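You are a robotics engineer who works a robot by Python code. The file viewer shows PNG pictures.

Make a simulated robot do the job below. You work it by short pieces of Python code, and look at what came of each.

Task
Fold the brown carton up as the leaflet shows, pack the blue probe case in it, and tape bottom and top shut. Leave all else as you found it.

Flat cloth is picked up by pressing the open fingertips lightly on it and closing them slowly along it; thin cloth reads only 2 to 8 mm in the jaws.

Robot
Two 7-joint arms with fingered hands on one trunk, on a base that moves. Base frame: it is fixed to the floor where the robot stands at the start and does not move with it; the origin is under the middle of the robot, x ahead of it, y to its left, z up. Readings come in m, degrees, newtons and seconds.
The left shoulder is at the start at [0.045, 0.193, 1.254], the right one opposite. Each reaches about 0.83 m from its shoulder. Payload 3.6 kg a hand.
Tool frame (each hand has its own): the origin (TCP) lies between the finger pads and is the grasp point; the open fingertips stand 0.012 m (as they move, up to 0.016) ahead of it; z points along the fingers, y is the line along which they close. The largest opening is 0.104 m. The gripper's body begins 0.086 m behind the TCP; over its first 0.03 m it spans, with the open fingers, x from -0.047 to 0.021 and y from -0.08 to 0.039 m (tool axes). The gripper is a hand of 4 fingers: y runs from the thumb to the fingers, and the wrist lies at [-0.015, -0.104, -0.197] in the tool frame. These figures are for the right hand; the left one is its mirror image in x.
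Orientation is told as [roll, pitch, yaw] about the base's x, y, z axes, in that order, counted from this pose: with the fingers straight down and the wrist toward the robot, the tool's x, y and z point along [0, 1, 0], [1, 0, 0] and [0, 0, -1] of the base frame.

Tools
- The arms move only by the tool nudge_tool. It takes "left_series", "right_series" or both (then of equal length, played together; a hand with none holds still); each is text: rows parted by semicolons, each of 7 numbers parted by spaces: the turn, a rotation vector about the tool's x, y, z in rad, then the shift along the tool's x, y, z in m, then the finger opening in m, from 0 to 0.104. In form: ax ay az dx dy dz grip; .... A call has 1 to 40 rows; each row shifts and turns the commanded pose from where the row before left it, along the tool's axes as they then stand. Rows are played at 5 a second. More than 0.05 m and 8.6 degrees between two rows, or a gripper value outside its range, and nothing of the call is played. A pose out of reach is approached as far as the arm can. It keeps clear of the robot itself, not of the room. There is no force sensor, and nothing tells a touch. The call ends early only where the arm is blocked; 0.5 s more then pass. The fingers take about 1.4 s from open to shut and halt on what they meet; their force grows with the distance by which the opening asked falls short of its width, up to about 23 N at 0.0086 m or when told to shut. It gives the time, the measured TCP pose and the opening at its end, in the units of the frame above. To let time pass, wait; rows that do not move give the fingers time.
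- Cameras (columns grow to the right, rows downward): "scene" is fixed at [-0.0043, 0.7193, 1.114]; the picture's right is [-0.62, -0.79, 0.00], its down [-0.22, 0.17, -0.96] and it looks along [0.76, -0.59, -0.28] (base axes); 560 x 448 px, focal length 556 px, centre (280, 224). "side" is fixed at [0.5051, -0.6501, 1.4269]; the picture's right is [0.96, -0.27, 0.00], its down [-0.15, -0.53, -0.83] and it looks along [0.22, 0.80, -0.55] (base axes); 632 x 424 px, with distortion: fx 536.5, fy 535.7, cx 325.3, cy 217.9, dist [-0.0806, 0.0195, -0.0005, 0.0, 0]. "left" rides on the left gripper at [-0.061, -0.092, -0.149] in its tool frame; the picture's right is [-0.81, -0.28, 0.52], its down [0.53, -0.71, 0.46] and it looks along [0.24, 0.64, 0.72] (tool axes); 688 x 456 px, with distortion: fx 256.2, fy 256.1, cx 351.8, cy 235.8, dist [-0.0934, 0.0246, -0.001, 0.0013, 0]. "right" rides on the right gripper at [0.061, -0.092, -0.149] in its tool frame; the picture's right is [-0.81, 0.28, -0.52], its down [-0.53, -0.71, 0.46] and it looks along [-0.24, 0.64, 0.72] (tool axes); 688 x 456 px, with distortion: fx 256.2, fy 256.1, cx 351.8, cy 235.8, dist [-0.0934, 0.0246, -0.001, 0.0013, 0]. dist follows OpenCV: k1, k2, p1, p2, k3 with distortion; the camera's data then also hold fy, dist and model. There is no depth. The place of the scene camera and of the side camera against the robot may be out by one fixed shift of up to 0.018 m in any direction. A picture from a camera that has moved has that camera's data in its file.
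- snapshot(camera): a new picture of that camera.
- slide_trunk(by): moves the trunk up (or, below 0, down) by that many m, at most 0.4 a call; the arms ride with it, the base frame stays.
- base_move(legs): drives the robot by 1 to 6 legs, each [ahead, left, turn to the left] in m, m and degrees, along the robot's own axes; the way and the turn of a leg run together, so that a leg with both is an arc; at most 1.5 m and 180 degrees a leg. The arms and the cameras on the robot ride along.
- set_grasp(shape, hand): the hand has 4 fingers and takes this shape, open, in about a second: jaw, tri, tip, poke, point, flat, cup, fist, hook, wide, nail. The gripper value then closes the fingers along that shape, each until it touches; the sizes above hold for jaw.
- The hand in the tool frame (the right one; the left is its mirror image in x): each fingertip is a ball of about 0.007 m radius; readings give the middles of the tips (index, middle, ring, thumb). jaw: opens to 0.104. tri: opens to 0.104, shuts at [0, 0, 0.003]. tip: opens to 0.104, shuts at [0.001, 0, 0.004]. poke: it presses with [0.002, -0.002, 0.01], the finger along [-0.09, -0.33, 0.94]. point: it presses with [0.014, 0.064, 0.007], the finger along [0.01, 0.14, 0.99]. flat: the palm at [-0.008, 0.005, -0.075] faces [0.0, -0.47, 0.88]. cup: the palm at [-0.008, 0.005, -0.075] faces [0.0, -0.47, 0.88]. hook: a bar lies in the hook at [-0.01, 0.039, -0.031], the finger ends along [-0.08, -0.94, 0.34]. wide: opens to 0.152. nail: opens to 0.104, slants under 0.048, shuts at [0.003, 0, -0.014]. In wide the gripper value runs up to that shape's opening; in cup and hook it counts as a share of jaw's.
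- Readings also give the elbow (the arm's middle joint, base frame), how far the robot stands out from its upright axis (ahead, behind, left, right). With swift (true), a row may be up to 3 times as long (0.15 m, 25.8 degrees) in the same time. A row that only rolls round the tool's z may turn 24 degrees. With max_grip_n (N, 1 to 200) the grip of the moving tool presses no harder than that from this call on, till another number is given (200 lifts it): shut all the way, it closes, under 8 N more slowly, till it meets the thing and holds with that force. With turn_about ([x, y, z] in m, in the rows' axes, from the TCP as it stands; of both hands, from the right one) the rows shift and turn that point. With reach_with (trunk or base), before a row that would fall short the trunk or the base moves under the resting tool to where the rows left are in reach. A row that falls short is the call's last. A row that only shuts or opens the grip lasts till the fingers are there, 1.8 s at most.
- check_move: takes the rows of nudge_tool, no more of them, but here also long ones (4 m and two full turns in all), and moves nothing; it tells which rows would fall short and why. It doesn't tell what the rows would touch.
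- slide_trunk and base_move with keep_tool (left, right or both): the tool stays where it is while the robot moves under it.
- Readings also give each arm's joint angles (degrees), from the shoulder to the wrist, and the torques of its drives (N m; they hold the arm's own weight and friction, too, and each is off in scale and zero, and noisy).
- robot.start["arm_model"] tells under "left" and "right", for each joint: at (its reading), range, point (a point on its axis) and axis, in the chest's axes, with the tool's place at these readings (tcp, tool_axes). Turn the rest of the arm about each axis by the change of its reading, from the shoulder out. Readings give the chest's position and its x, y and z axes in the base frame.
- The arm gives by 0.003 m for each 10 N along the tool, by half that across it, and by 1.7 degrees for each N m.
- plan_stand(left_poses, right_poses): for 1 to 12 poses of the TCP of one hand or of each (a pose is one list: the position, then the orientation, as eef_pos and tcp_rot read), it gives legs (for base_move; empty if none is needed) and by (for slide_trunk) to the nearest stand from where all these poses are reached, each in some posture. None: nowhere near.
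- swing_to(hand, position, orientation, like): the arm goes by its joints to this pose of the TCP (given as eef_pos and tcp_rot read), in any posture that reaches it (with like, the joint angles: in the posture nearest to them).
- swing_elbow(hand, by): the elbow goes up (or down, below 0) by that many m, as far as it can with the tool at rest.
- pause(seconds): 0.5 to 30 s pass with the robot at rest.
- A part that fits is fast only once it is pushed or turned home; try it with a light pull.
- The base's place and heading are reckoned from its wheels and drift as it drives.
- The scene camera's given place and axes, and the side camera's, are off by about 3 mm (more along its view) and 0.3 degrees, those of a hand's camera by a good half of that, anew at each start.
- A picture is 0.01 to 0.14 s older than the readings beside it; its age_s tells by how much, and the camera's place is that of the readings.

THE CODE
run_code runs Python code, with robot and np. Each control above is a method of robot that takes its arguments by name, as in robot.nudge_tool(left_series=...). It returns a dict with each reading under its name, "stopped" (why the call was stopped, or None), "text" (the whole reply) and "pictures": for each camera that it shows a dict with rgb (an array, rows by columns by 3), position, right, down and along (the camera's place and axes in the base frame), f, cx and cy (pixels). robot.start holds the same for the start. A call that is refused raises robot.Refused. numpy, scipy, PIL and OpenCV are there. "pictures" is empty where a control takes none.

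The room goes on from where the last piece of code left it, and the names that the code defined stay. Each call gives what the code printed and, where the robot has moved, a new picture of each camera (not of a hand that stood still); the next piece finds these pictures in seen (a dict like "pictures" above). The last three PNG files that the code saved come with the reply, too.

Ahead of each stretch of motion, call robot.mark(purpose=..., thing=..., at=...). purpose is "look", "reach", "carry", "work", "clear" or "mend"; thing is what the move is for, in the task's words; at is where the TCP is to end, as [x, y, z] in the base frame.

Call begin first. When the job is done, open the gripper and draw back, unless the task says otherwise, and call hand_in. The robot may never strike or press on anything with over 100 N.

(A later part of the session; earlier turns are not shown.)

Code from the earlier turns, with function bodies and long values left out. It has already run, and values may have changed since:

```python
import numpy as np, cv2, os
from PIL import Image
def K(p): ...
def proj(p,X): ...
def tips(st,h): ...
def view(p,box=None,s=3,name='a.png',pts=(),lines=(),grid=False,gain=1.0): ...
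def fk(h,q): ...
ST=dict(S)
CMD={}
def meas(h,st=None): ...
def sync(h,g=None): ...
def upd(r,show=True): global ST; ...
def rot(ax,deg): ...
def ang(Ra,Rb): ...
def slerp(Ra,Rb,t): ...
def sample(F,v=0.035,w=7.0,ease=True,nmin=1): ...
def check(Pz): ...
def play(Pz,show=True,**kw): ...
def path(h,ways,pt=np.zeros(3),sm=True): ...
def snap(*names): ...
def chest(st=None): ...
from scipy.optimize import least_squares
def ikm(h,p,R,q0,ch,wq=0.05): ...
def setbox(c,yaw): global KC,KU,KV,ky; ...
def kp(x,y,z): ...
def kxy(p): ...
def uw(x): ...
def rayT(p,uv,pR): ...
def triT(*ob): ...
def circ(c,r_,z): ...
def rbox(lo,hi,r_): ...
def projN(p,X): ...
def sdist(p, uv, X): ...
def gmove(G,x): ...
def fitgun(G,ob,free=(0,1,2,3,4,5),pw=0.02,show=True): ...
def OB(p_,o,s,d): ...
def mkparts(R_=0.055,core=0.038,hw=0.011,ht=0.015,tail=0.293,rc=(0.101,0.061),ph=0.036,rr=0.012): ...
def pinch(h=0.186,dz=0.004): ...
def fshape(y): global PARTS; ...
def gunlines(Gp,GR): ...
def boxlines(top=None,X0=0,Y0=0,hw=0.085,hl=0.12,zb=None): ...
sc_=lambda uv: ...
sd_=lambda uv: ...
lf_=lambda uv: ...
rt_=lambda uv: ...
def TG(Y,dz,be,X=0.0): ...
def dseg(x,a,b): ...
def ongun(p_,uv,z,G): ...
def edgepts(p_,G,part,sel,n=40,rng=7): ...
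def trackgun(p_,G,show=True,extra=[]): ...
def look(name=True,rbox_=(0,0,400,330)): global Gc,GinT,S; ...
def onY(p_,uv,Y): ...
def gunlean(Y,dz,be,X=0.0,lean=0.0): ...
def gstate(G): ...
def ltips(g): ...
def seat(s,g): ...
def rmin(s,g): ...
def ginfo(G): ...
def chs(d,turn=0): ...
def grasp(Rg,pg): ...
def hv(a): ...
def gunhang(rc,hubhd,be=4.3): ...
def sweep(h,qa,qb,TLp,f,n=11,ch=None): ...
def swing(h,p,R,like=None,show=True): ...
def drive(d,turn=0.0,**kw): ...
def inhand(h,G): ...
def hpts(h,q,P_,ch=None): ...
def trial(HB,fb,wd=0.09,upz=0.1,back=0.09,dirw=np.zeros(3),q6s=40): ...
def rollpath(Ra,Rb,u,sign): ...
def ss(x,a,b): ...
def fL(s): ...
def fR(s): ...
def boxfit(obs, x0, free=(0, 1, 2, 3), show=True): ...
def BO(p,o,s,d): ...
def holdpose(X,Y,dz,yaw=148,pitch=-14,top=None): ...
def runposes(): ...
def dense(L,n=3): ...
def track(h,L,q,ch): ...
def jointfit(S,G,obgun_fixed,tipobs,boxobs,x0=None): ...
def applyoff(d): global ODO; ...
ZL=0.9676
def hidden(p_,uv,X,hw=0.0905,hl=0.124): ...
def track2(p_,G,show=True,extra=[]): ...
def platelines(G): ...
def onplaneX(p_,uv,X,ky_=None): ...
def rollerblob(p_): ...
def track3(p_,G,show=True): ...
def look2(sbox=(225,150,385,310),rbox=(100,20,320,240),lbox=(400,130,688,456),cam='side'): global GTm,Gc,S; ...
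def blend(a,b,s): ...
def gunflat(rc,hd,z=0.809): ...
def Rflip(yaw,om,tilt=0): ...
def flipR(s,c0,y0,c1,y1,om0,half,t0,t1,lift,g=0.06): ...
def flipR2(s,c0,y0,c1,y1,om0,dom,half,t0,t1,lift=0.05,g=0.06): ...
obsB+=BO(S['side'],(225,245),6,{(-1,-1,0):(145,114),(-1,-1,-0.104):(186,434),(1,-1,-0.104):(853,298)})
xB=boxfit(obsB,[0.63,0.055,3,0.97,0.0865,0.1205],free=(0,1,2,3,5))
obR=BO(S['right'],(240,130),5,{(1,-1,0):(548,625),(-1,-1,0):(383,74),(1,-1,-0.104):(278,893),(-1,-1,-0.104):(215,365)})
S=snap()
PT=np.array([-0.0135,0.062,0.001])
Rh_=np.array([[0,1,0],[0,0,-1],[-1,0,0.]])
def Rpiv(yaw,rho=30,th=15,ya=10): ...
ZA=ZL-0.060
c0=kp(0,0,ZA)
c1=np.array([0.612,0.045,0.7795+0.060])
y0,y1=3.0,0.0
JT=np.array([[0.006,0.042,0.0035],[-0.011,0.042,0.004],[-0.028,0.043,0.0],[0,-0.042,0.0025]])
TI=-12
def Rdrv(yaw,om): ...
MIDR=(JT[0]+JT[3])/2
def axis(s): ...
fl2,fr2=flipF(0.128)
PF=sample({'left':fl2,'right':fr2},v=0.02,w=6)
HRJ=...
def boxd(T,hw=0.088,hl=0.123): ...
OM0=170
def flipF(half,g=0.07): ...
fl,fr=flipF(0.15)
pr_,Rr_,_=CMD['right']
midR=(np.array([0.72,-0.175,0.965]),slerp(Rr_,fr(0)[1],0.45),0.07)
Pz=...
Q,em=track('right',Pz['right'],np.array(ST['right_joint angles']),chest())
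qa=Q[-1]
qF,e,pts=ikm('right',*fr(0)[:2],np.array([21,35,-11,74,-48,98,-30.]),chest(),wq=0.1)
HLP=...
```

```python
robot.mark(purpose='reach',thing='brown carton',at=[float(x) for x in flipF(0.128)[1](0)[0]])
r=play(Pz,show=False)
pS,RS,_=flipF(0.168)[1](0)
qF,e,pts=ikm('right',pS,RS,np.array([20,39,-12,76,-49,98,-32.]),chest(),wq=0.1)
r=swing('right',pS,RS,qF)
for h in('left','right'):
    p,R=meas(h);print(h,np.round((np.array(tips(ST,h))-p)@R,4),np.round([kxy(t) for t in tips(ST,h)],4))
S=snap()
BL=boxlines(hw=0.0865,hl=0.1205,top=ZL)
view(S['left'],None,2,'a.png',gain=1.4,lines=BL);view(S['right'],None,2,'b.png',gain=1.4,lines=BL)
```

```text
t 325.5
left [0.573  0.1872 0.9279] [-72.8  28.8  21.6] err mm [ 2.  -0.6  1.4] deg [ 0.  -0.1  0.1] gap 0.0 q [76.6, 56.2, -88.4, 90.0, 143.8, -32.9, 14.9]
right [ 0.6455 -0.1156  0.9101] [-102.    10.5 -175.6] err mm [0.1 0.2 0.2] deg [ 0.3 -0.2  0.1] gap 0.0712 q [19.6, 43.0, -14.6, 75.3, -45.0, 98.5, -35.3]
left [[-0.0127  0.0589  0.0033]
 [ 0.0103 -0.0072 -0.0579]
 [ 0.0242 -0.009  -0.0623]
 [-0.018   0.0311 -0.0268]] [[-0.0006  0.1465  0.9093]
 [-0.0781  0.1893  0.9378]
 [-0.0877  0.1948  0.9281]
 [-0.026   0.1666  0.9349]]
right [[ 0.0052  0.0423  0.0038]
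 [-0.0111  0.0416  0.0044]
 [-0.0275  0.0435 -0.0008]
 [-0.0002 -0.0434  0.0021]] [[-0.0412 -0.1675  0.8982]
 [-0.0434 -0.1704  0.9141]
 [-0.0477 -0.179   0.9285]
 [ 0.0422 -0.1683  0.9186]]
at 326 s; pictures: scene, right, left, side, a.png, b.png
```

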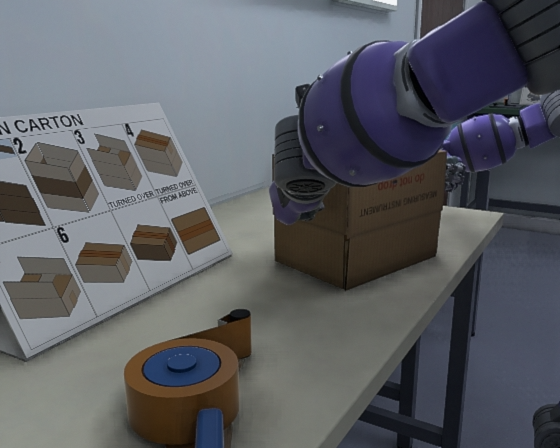

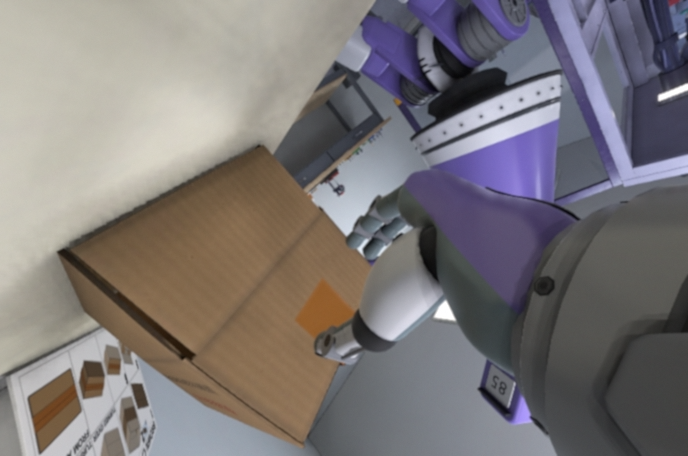

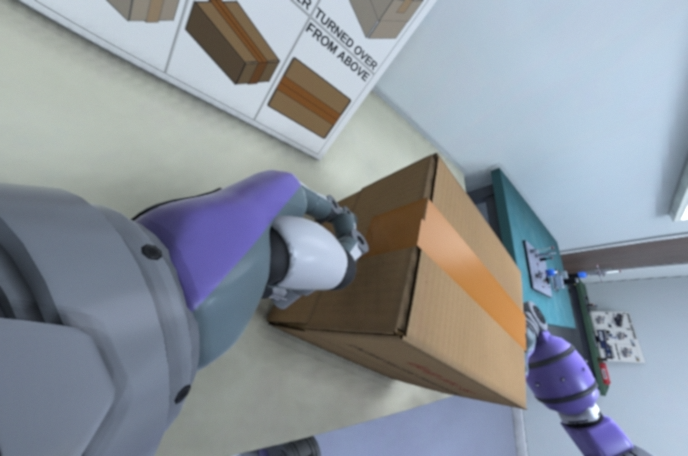

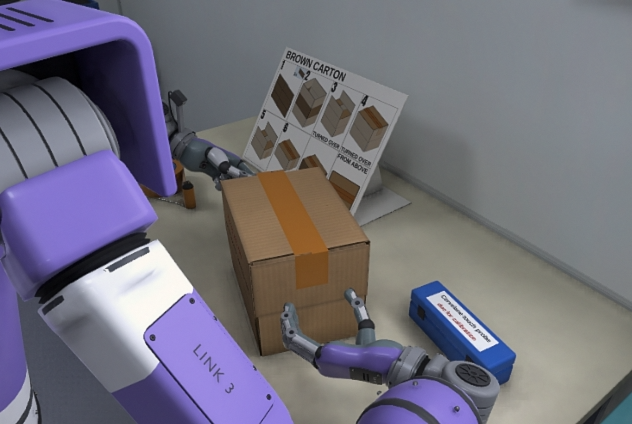

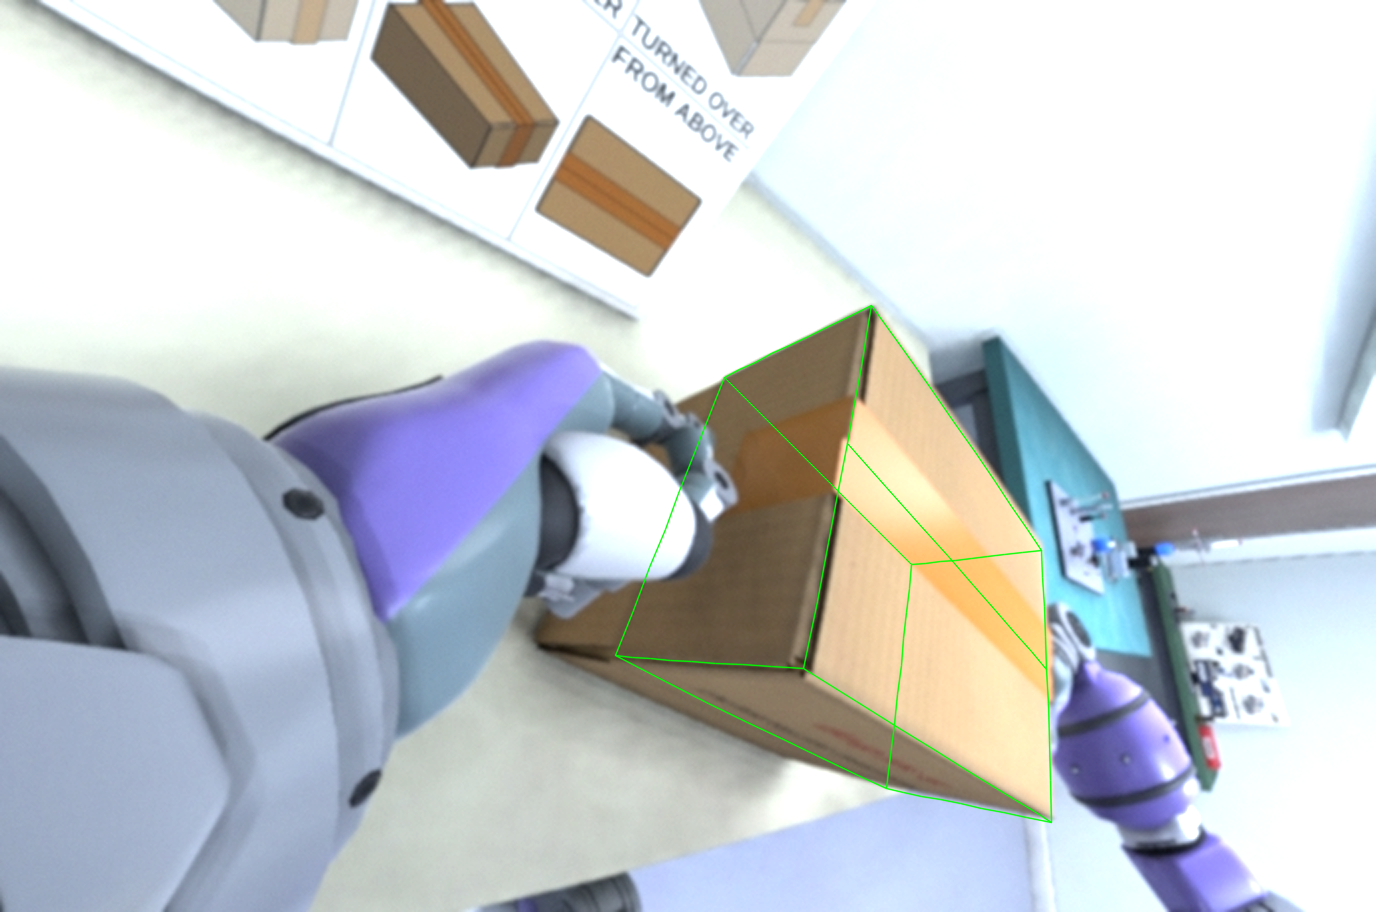

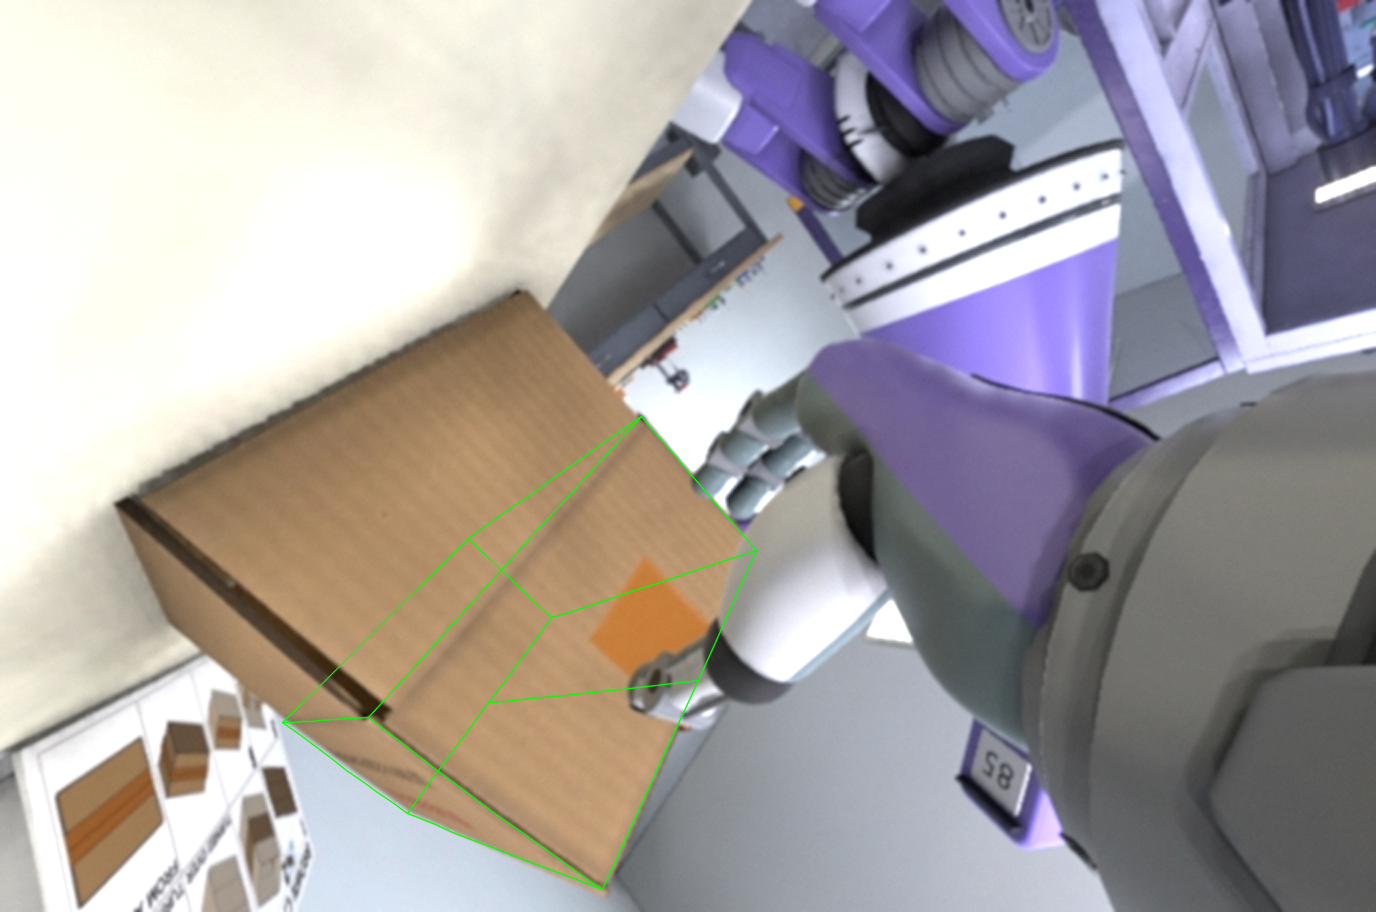

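```python
PT=np.array([-0.0127,0.0589,0.0033]);sync('left')
tq0={h:np.array(ST[h+'_joint torques']) for h in CMD}
def clampat(half): 
    fl,fr=flipF(half);return fl(0),fr(0)
Ls=[flipF(h_)[0](0) for h_ in(0.144,0.139,0.134,0.130,0.127,0.125)]
Rs_=[flipF(h_)[1](0) for h_ in(0.161,0.148,0.137,0.130,0.127,0.125)]
robot.mark(purpose='reach',thing='brown carton',at=[float(x) for x in Rs_[-1][0]])
r=play({'left':Ls,'right':Rs_})
def force(h,dtq):
    c,C=chest();q=np.array(ST[h+'_joint angles'],float);J=np.zeros((6,7));a,b,_=fk(h,q)
    for i in range(7):
        d=q.copy();d[i]+=0.1;a2,b2,_=fk(h,d);J[:3,i]=C@(a2-a)/np.radians(0.1)
    return np.linalg.lstsq(J[:3].T,dtq,rcond=None)[0]
for h in('left','right'):
    print(h,np.round([kxy(t) for t in tips(ST,h)],4)[[0,3]],'F',np.round(force(h,np.array(ST[h+'_joint torques'])-tq0[h]),1))
fl2,fr2=flipF(0.125);PF=sample({'left':fl2,'right':fr2},v=0.02,w=6);r=check(PF)
```

```text
t 327.2
left [0.5735 0.1677 0.9282] [-72.5  28.7  22.1] err mm [-1.2  1.8  1.9] deg [ 0.3 -0.1  0.5] gap 0.0 q [76.6, 55.9, -89.8, 93.2, 141.7, -28.9, 17.3]
right [ 0.643  -0.0747  0.909 ] [-101.8   10.3 -176. ] err mm [-0.2 -1.8 -0.9] deg [ 0.  -0.  -0.4] gap 0.0699 q [22.7, 38.5, -15.8, 76.0, -48.3, 95.0, -32.1]
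left [[ 0.0052  0.1344  0.909 ]
 [-0.0267  0.1473  0.9354]] F [ 1.8 -6.4 -0.3]
right [[-0.0399 -0.1258  0.897 ]
 [ 0.0394 -0.1258  0.9183]] F [-1.7  9.3  1.6]
33 rows; check: every row is in reach
left fingertips at the last pose, as now bent (base frame): [[0.617, 0.177, 0.839], [0.533, 0.212, 0.869], [0.523, 0.219, 0.859], [0.585, 0.189, 0.866]]
right fingertips at the last pose, as now bent (base frame): [[0.65, -0.079, 0.849], [0.654, -0.083, 0.833], [0.659, -0.09, 0.819], [0.575, -0.079, 0.828]]
at 327 s; pictures: scene, right, left, side
```

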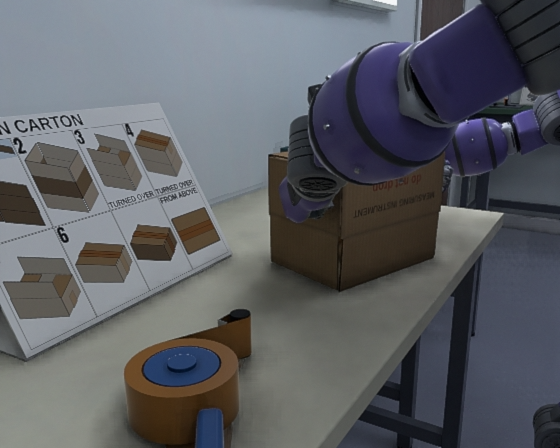

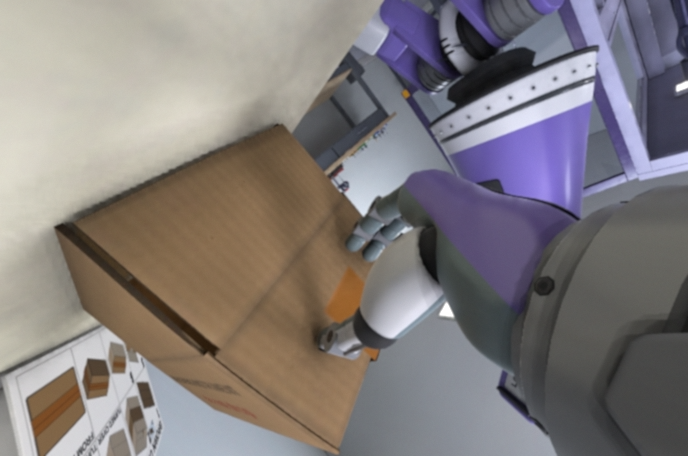

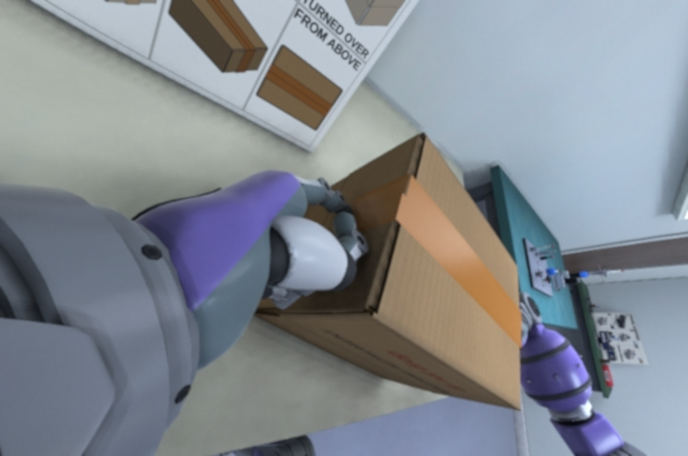

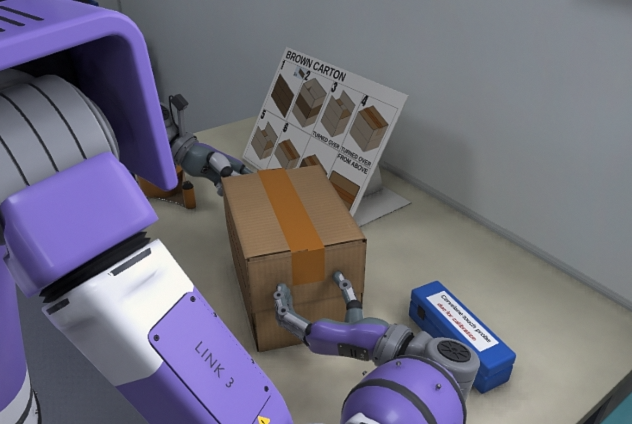

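```python
robot.mark(purpose='work',thing='brown carton',at=[float(x) for x in PF['right'][-1][0]])
r=play({h:L_[:11] for h,L_ in PF.items()})
def cartonlines(c,yw,a):
    M=rot('z',yw)@rot('y',-a);f=lambda x,y,z:c+M@np.array([x,y,z])
    q=[(-0.0865,-0.121),(0.0865,-0.121),(0.0865,0.121),(-0.0865,0.121),(-0.0865,-0.121)]
    return [[f(x,y,z) for x,y in q] for z in(0.06,-0.043,-0.128)]+[[f(x,y,0.06),f(x,y,-0.128)] for x,y in q[:4]]
def flipstate():
    p,R=CMD['right'][:2];ss_=np.linspace(0,1,401);s=ss_[np.argmin([ang(fr2(s)[1],R)+np.linalg.norm(fr2(s)[0]-p)*100 for s in ss_])]
    c,yw,a,_=axis(s);print('s',s,'angle',round(a),np.round(c,3))
    for h in('left','right'): print(h,np.round((np.array(tips(ST,h))-c)@rot('z',yw),4)[[0,3]].tolist())
    S=snap();Ln=cartonlines(c+rot('z',yw)@[0,0.004,0],yw,a)
    view(S['side'],(150,90,480,400),3,'a.png',gain=1.4,lines=Ln);view(S['scene'],(220,60,480,320),3,'b.png',gain=1.4,lines=Ln)
flipstate()
```

```text
t 329.9
left [0.5675 0.1662 0.9803] [-72.4  29.2  21.8] err mm [-1.4  2.6  2. ] deg [0.2 0.4 1. ] gap 0.096 q [84.0, 60.4, -91.8, 101.0, 136.9, -29.4, 27.6]
right [ 0.6321 -0.0777  0.9603] [ -99.8   67.3 -175.5] err mm [ 0.4 -1.4 -0.3] deg [ 0.4  0.2 -0.1] gap 0.0691 q [5.7, 51.4, -1.4, 115.4, -74.6, 68.7, -48.1]
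s 0.3675 angle 57 [0.629 0.052 0.96 ]
left [[0.0011, 0.1323, 0.0022], [-0.0272, 0.1483, 0.0276]]
right [[-0.0139, -0.1249, -0.0404], [0.0143, -0.1265, 0.0406]]
at 330 s; pictures: scene, right, left, side, a.png, b.png
```

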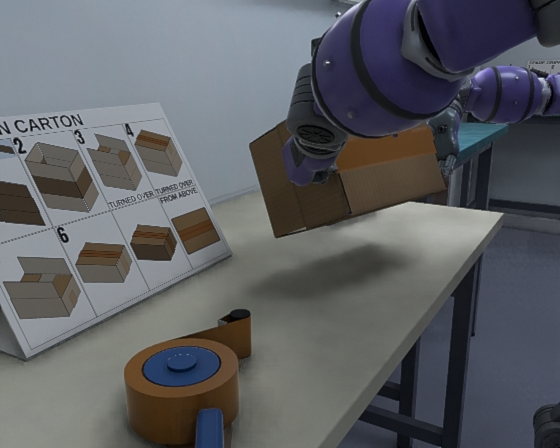

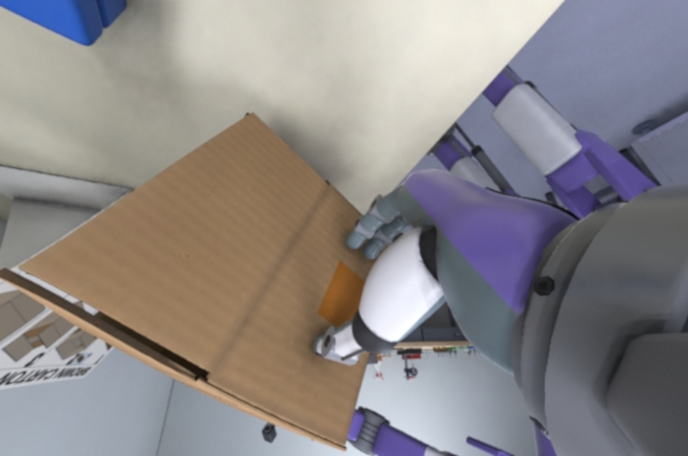

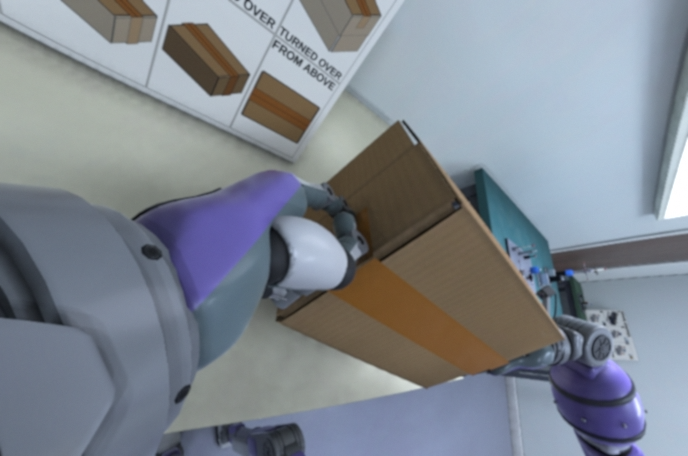

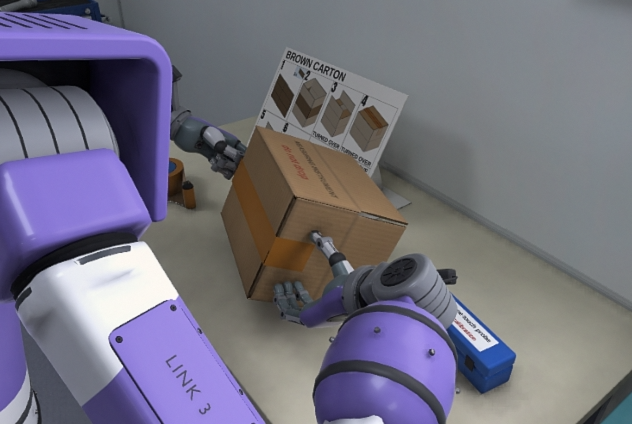

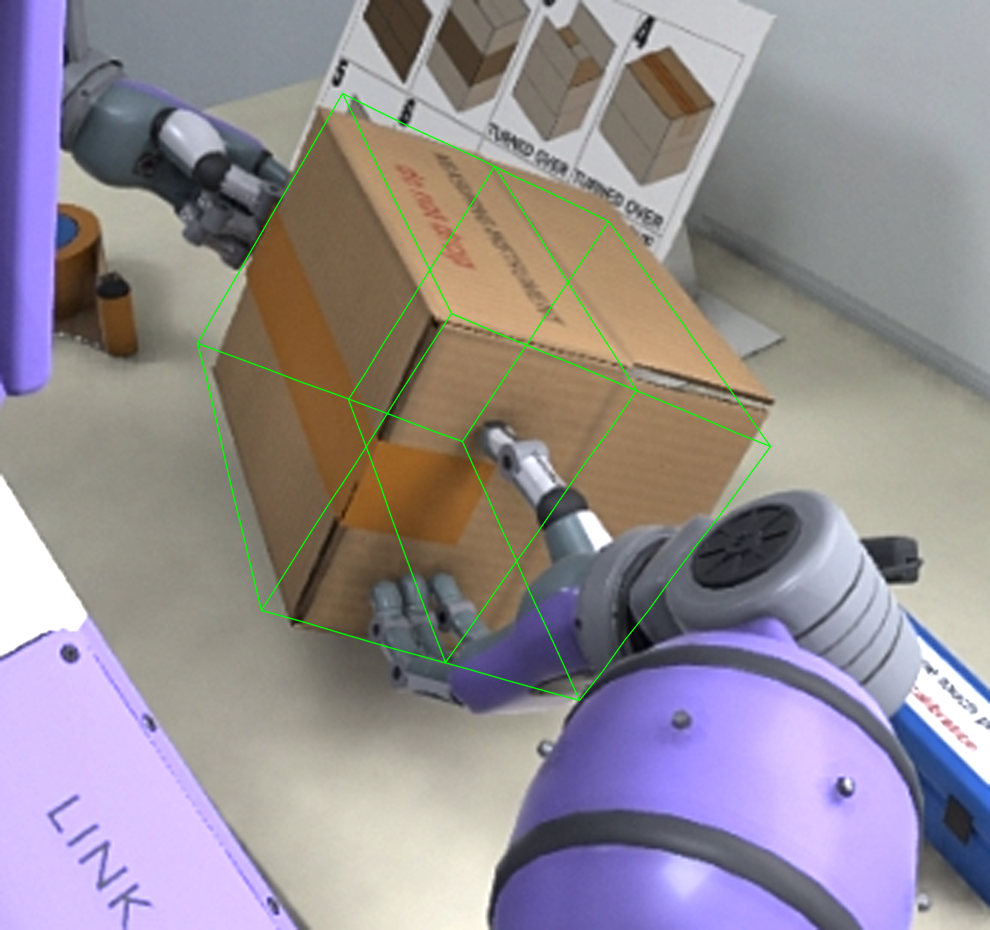

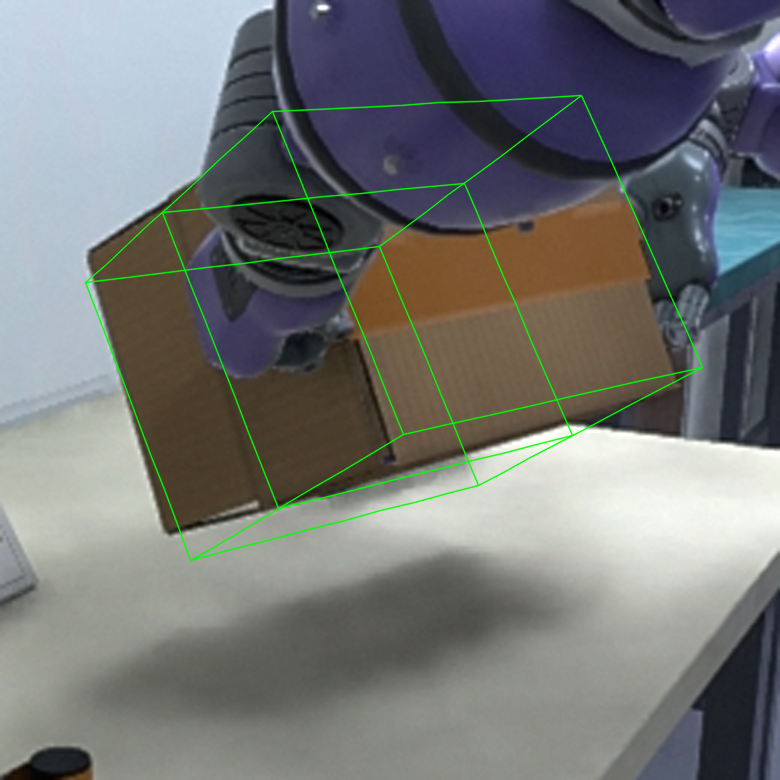

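```python
import inspect
flipstate()
S=snap()
im=np.concatenate([S['left']['rgb'],S['right']['rgb']],1);Image.fromarray(im).save('c.png')
print(c0,c1,y0,y1,ZA,OM0,TI,PT,MIDR)
```

```text
s 0.3675 angle 57 [0.629 0.052 0.96 ]
left [[0.0011, 0.1323, 0.0022], [-0.0272, 0.1483, 0.0276]]
right [[-0.0139, -0.1249, -0.0404], [0.0143, -0.1265, 0.0406]]
[0.6368 0.0555 0.9076] [0.612  0.045  0.8395] 3.0 0.0 0.9076 170 -12 [-0.0127  0.0589  0.0033] [0.003 0.    0.003]
at 330 s; pictures: a.png, b.png, c.png
```

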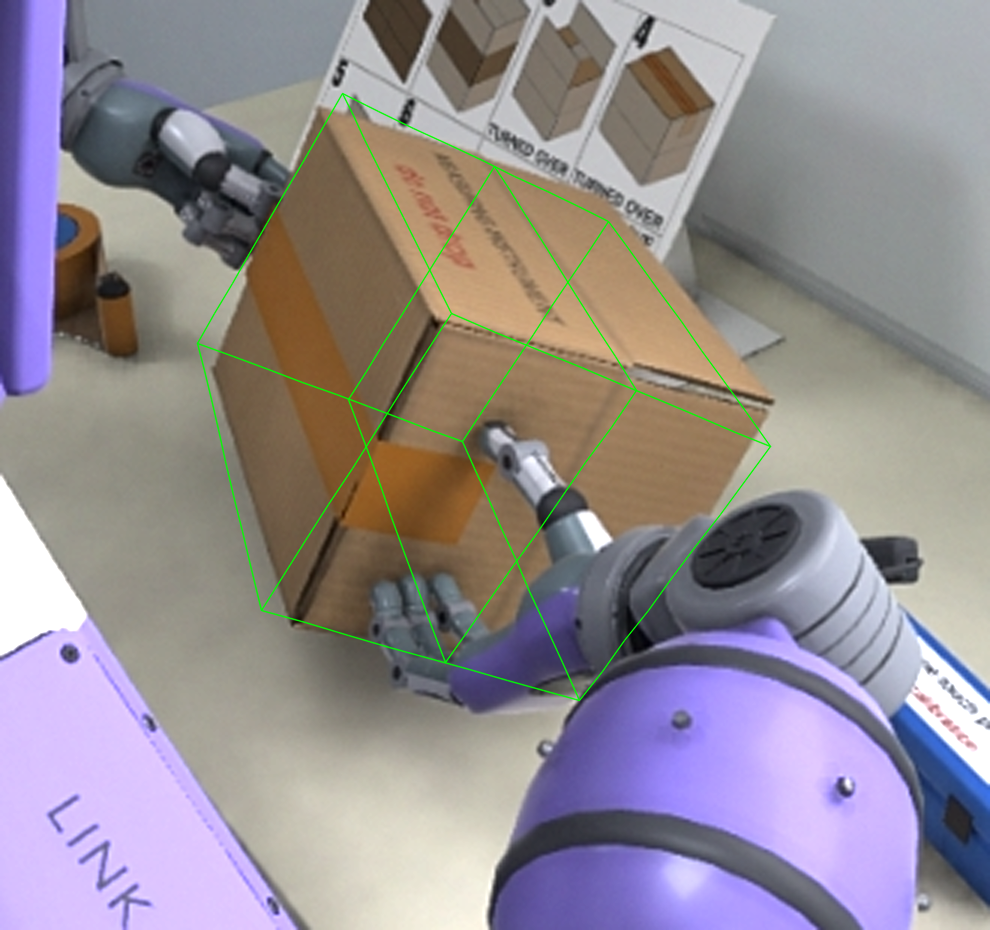

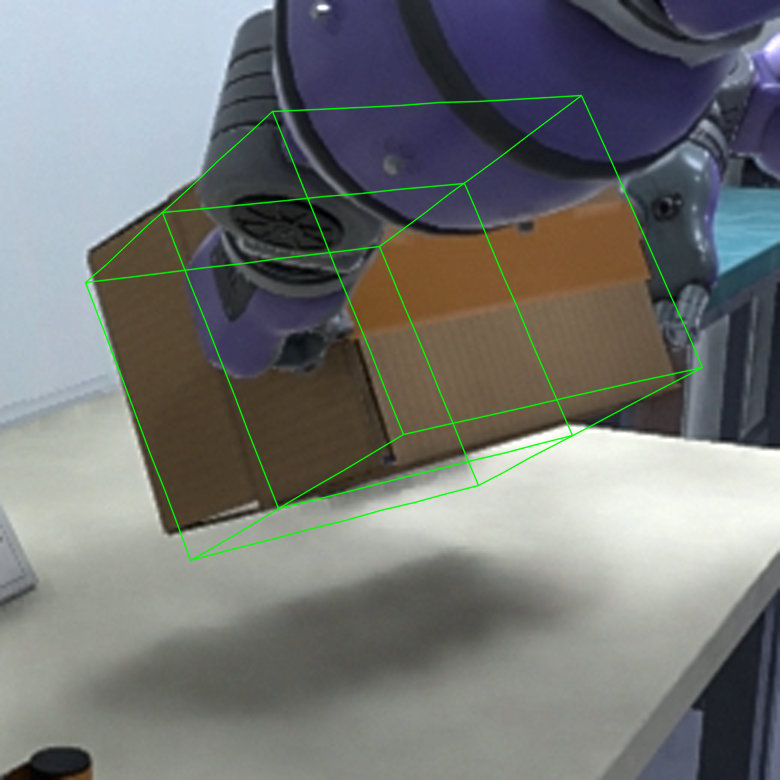

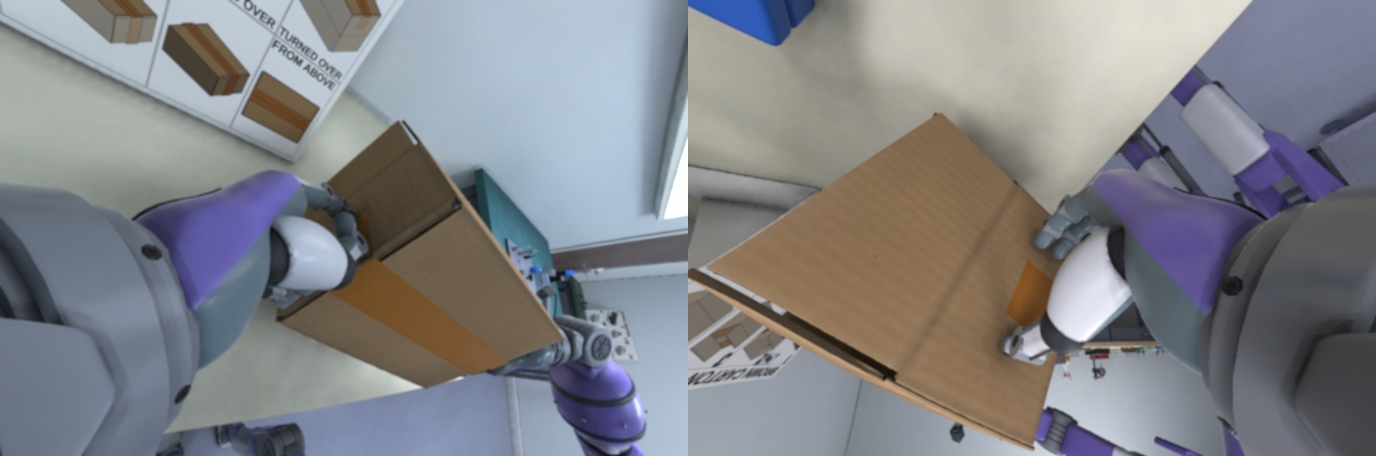

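```python
def cfit(obs,x0):
    def T(x): return x[:3],rot('z',x[3])@rot('x',x[5])@rot('y',-x[4])
    def f(x):
        c,M=T(x);return np.concatenate([proj(p,c+M@np.array([k[0]*0.0865,k[1]*0.122,k[2]]))-uv for p,uv,k in obs])
    s_=least_squares(f,x0,loss='soft_l1',x_scale=[.002]*3+[1]*3);print(np.round(s_.x,4),np.round(s_.fun,1));return s_.x
obs=BO(S['side'],(150,90),3,{(1,1,.06):(321,110),(1,-1,.06):(436,321),(-1,-1,.06):(293,625),(-1,1,.06):(214,370),(1,-1,-.128):(772,402),(1,-1,-.043):(630,367)})+BO(S['scene'],(220,60),3,{(-1,1,.06):(392,463),(-1,-1,.06):(680,386),(-1,1,-.128):(167,533),(1,1,-.128):(88,255),(-1,1,-.043):(260,510)})
x=cfit(obs,np.array([0.629,0.056,0.96,2,65,0.]))
obs2=[(S['right'],np.array(uv,float),k) for k,uv in {(-1,-1,-.128):(253,115),(1,-1,-.128):(27,272),(1,-1,.06):(345,447)}.items()]+[(S['left'],np.array(uv,float),k) for k,uv in {(1,1,.06):(472,206),(1,-1,.06):(563,341),(-1,1,.06):(277,320),(-1,-1,.06):(425,387),(1,1,-.128):(402,121)}.items()]
x2=cfit(obs2,x);x3=cfit(obs+obs2,x)
M=rot('z',x3[3])@rot('x',x3[5])@rot('y',-x3[4])
for h in('left','right'): print(h,np.round((np.array(tips(ST,h))-x3[:3])@M,4).tolist())
print(len(PF['left']))
```

```text
[ 0.6331  0.0562  0.9577  3.2646 65.039  -1.0337] [-1.2 -1.9 -1.5 -1.   0.   2.   0.4 -0.8  3.   0.8  1.2  0.3  0.2  0.9  1.4 -0.4 -0.1  2.8 -2.9 -1.  -0.2  0.1]
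[ 0.6257  0.0625  0.9602  4.4351 64.5642  1.5981] [  1.2   0.   -8.9  -0.2   6.5  -2.7   0.1  -1.4   0.1   4.   -6.1   9.2   0.2   6.3  -0.7 -10.4]
[ 0.6293  0.0601  0.9589  4.097  64.7094  0.6367] [ -4.3  -4.5  -2.5   0.3  -1.9   1.3  -3.5  -4.1   0.1   0.8  -0.8   0.8   1.2  -1.4   1.    1.2  -2.    2.2  -3.7  -2.7  -0.8  -1.2   0.1  -5.6 -25.6  -0.6
   4.5  -0.2  -5.1  -4.    0.9   2.   -2.8   5.3   2.    4.6  -0.5  -8.8]
left [[0.0035, 0.1245, -0.004], [-0.0048, 0.1654, 0.0798], [-0.0176, 0.171, 0.0844], [0.0145, 0.1417, 0.0318]]
right [[-0.0427, -0.1325, 0.0008], [-0.043, -0.1362, 0.0179], [-0.045, -0.1437, 0.0326], [0.0426, -0.1343, 0.01]]
33
at 330 s; pictures: none, as the robot has not moved
```

```python
ss_=np.linspace(0,1,801);F2=[fr2(s) for s in ss_]
def s_of(p,R): return ss_[np.argmin([ang(f[1],R)+np.linalg.norm(f[0]-p)*100 for f in F2])]
SR=[s_of(*r[:2]) for r in PF['right']]
for i,s in enumerate(SR):
    c,yw,a,cl=axis(s);print(i,round(s,3),round(a),np.round(c,3),round(cl,3),end=' | ')
```

```text
0 0.036 0 [0.637 0.055 0.918] 0.008 | 1 0.098 3 [0.636 0.055 0.934] 0.019 | 2 0.14 9 [0.635 0.055 0.945] 0.022 | 3 0.176 15 [0.635 0.055 0.954] 0.024 | 4 0.209 21 [0.634 0.054 0.96 ] 0.025 | 5 0.239 27 [0.633 0.054 0.96 ] 0.021 | 6 0.268 33 [0.632 0.054 0.96 ] 0.019 | 7 0.294 39 [0.632 0.053 0.96 ] 0.019 | 8 0.32 45 [0.631 0.053 0.96 ] 0.021 | 9 0.345 51 [0.63  0.053 0.96 ] 0.025 | 10 0.369 57 [0.629 0.052 0.96 ] 0.03 | 11 0.392 63 [0.628 0.052 0.96 ] 0.037 | 12 0.416 69 [0.627 0.052 0.957] 0.043 | 13 0.439 75 [0.627 0.051 0.953] 0.049 | 14 0.461 81 [0.626 0.051 0.95 ] 0.056 | 15 0.484 87 [0.625 0.051 0.946] 0.065 | 16 0.506 93 [0.624 0.05  0.943] 0.065 | 17 0.53 99 [0.623 0.05  0.939] 0.056 | 18 0.552 105 [0.622 0.049 0.935] 0.048 | 19 0.575 111 [0.622 0.049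 0.932] 0.042 | 20 0.599 117 [0.621 0.049 0.928] 0.036 | 21 0.622 123 [0.62  0.048 0.925] 0.033 | 22 0.646 129 [0.619 0.048 0.922] 0.03 | 23 0.671 135 [0.618 0.048 0.918] 0.029 | 24 0.698 141 [0.617 0.047 0.915] 0.029 | 25 0.724 147 [0.617 0.047 0.911] 0.03 | 26 0.753 153 [0.616 0.047 0.908] 0.032 | 27 0.782 159 [0.615 0.046 0.904] 0.034 | 28 0.815 165 [0.614 0.046 0.896] 0.034 | 29 0.851 171 [0.613 0.046 0.884] 0.03 | 30 0.894 177 [0.613 0.045 0.869] 0.024 | 31 0.96 180 [0.612 0.045 0.849] 0.01 | 32 1.0 180 [0.612 0.045 0.839] -0.0 |
at 330 s; pictures: none, as the robot has not moved
```

```python
robot.mark(purpose='carry',thing='brown carton',at=[float(v) for v in PF['right'][26][0]])
play({h:L_[11:27] for h,L_ in PF.items()})
flipstate()
S=snap();im=np.concatenate([S['left']['rgb'],S['right']['rgb']],1);Image.fromarray(im).save('c.png')
```

```text
t 333.5
left [0.5581 0.1637 0.9279] [-72.6  28.8  20.1] err mm [-0.6  4.1  1.4] deg [ 0.2 -0.   1. ] gap 0.096 q [76.1, 57.7, -89.7, 95.3, 141.9, -30.3, 15.7]
right [ 0.6178 -0.0827  0.9059] [77.4 16.6 -1.2] err mm [ 1.7 -0.8  0.3] deg [-0.2 -0.1 -0.2] gap 0.0709 q [-23.3, 25.5, -0.8, 127.8, -145.0, 13.2, -101.4]
s 0.7525000000000001 angle 153 [0.616 0.047 0.908]
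left [[0.002, 0.1338, 0.0022], [-0.0265, 0.1498, 0.0273]]
right [[0.0432, -0.1247, -0.0095], [-0.0404, -0.1254, 0.01]]
at 333 s; pictures: scene, right, left, side, a.png, b.png, c.png
```

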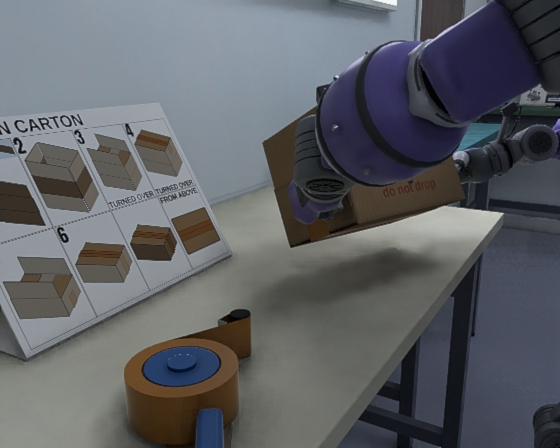

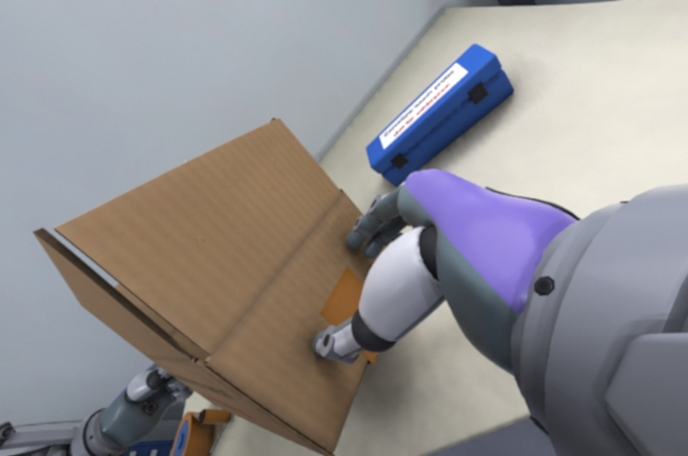

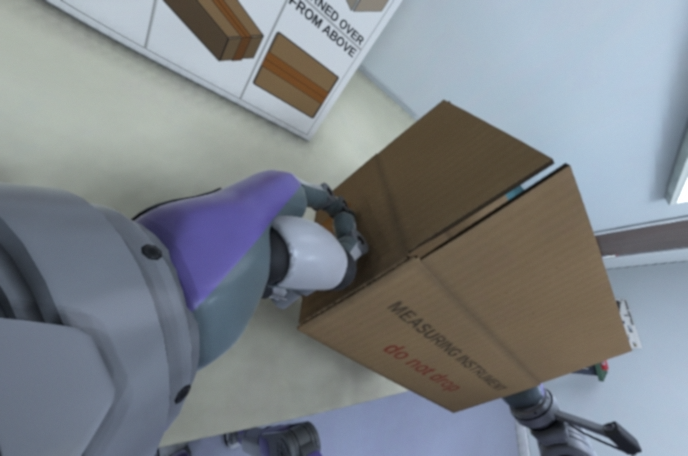

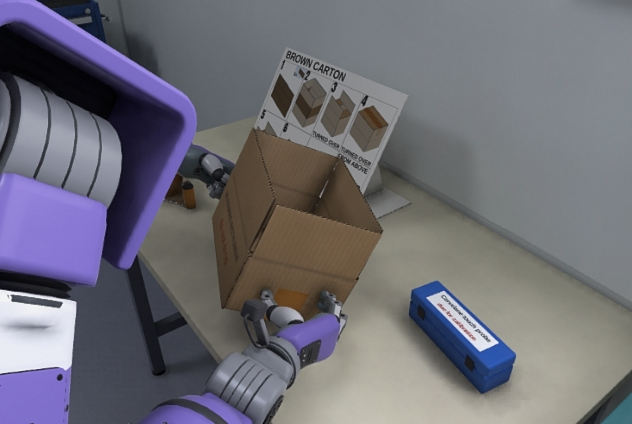

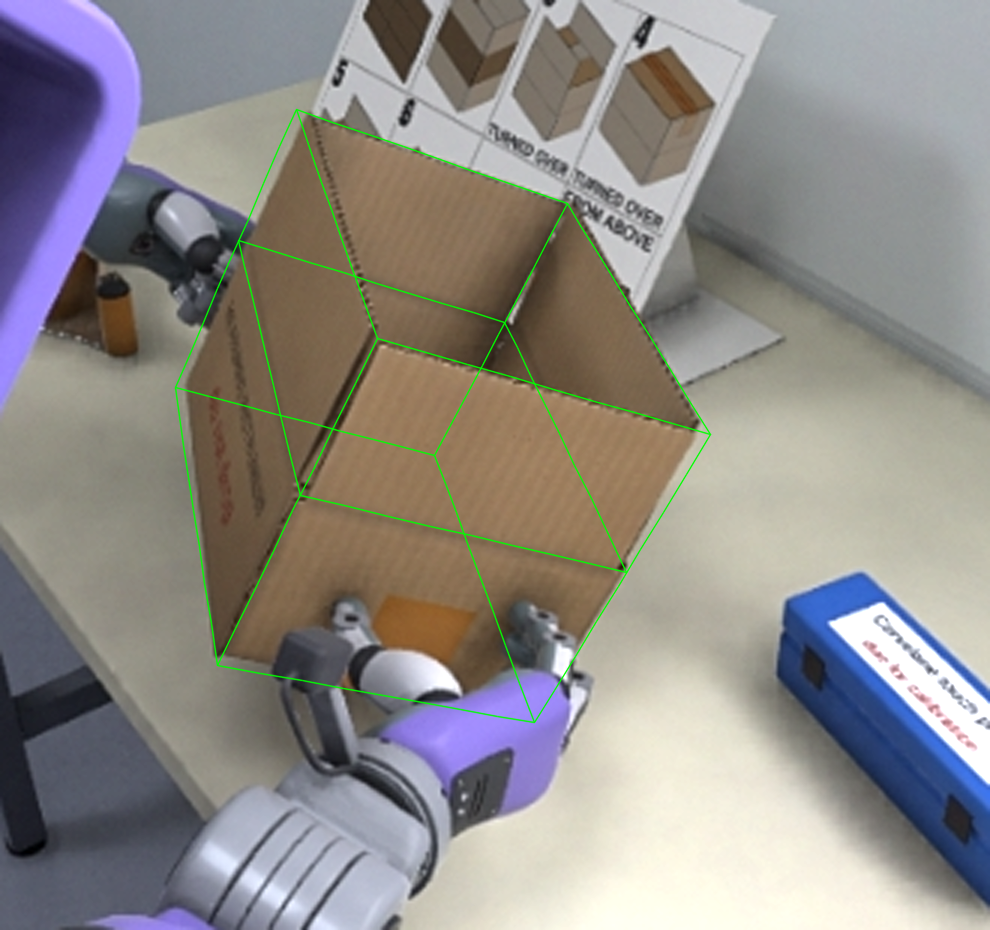

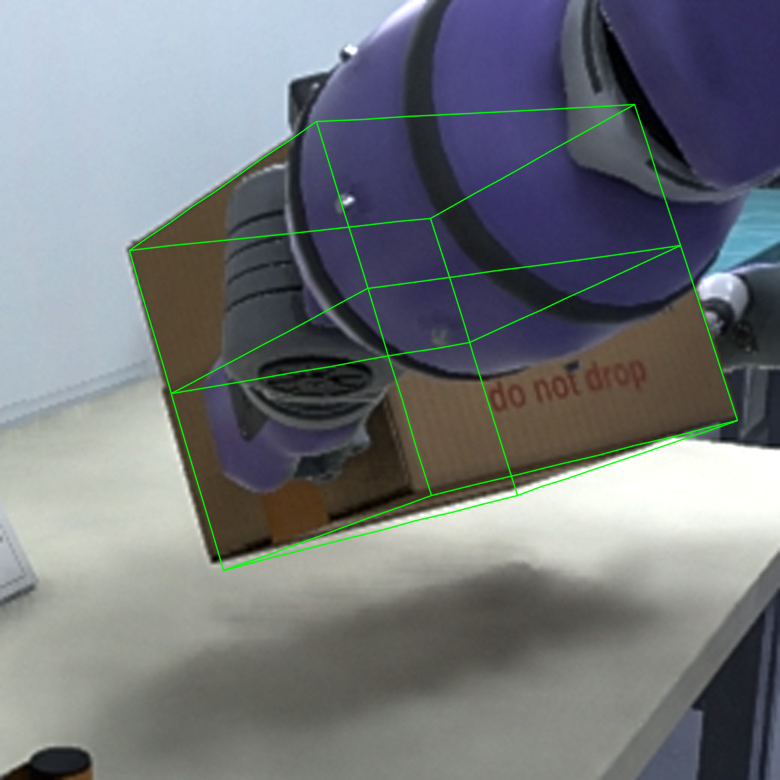

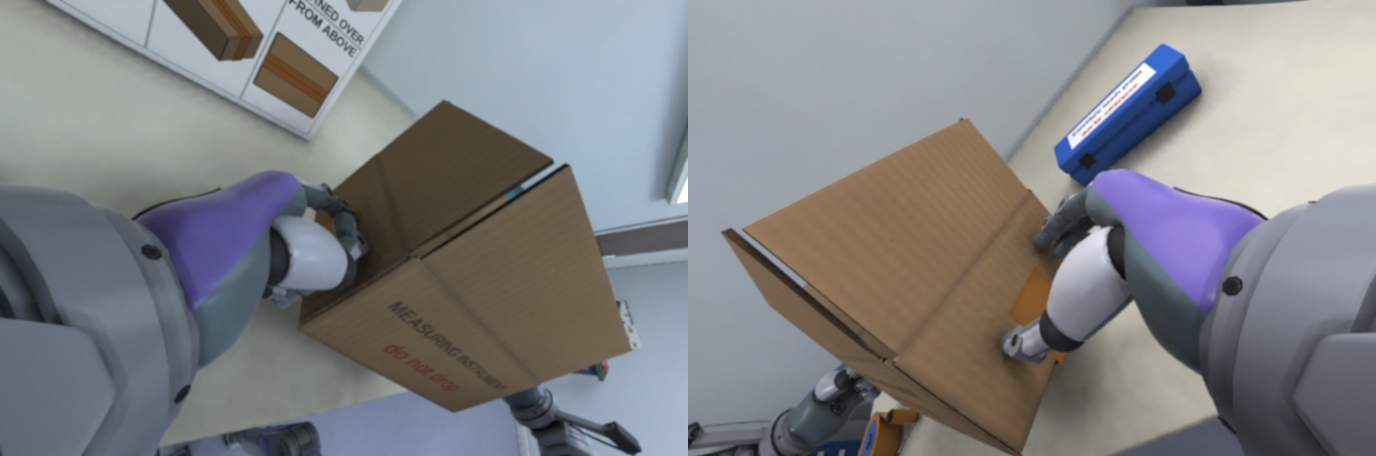

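```python
SCF=S
robot.mark(purpose='carry',thing='brown carton',at=[float(v) for v in PF['right'][-1][0]])
play({h:L_[27:] for h,L_ in PF.items()})
flipstate()
S=snap();im=np.concatenate([S['left']['rgb'],S['right']['rgb']],1);Image.fromarray(im).save('c.png')
```

```text
t 335.2
left [0.5531 0.1626 0.8596] [-72.1  28.8  19.6] err mm [-2.7  4.1  1.4] deg [0.6 0.1 0.8] gap 0.0 q [64.4, 51.1, -82.5, 83.5, 142.6, -33.8, 5.8]
right [ 0.6128 -0.0851  0.8373] [ 78.5 -10.4  -1.6] err mm [ 0.5 -1.5  0.1] deg [ 0.2 -0.1 -0.2] gap 0.0701 q [-14.2, 30.8, -19.6, 101.6, -141.9, -29.3, -125.2]
s 1.0 angle 180 [0.612 0.045 0.839]
left [[0.0007, 0.1347, 0.0008], [-0.0284, 0.1497, 0.0273]]
right [[0.0419, -0.1255, 0.0101], [-0.0413, -0.1259, -0.0096]]
at 335 s; pictures: scene, right, left, side, a.png, b.png, c.png
```

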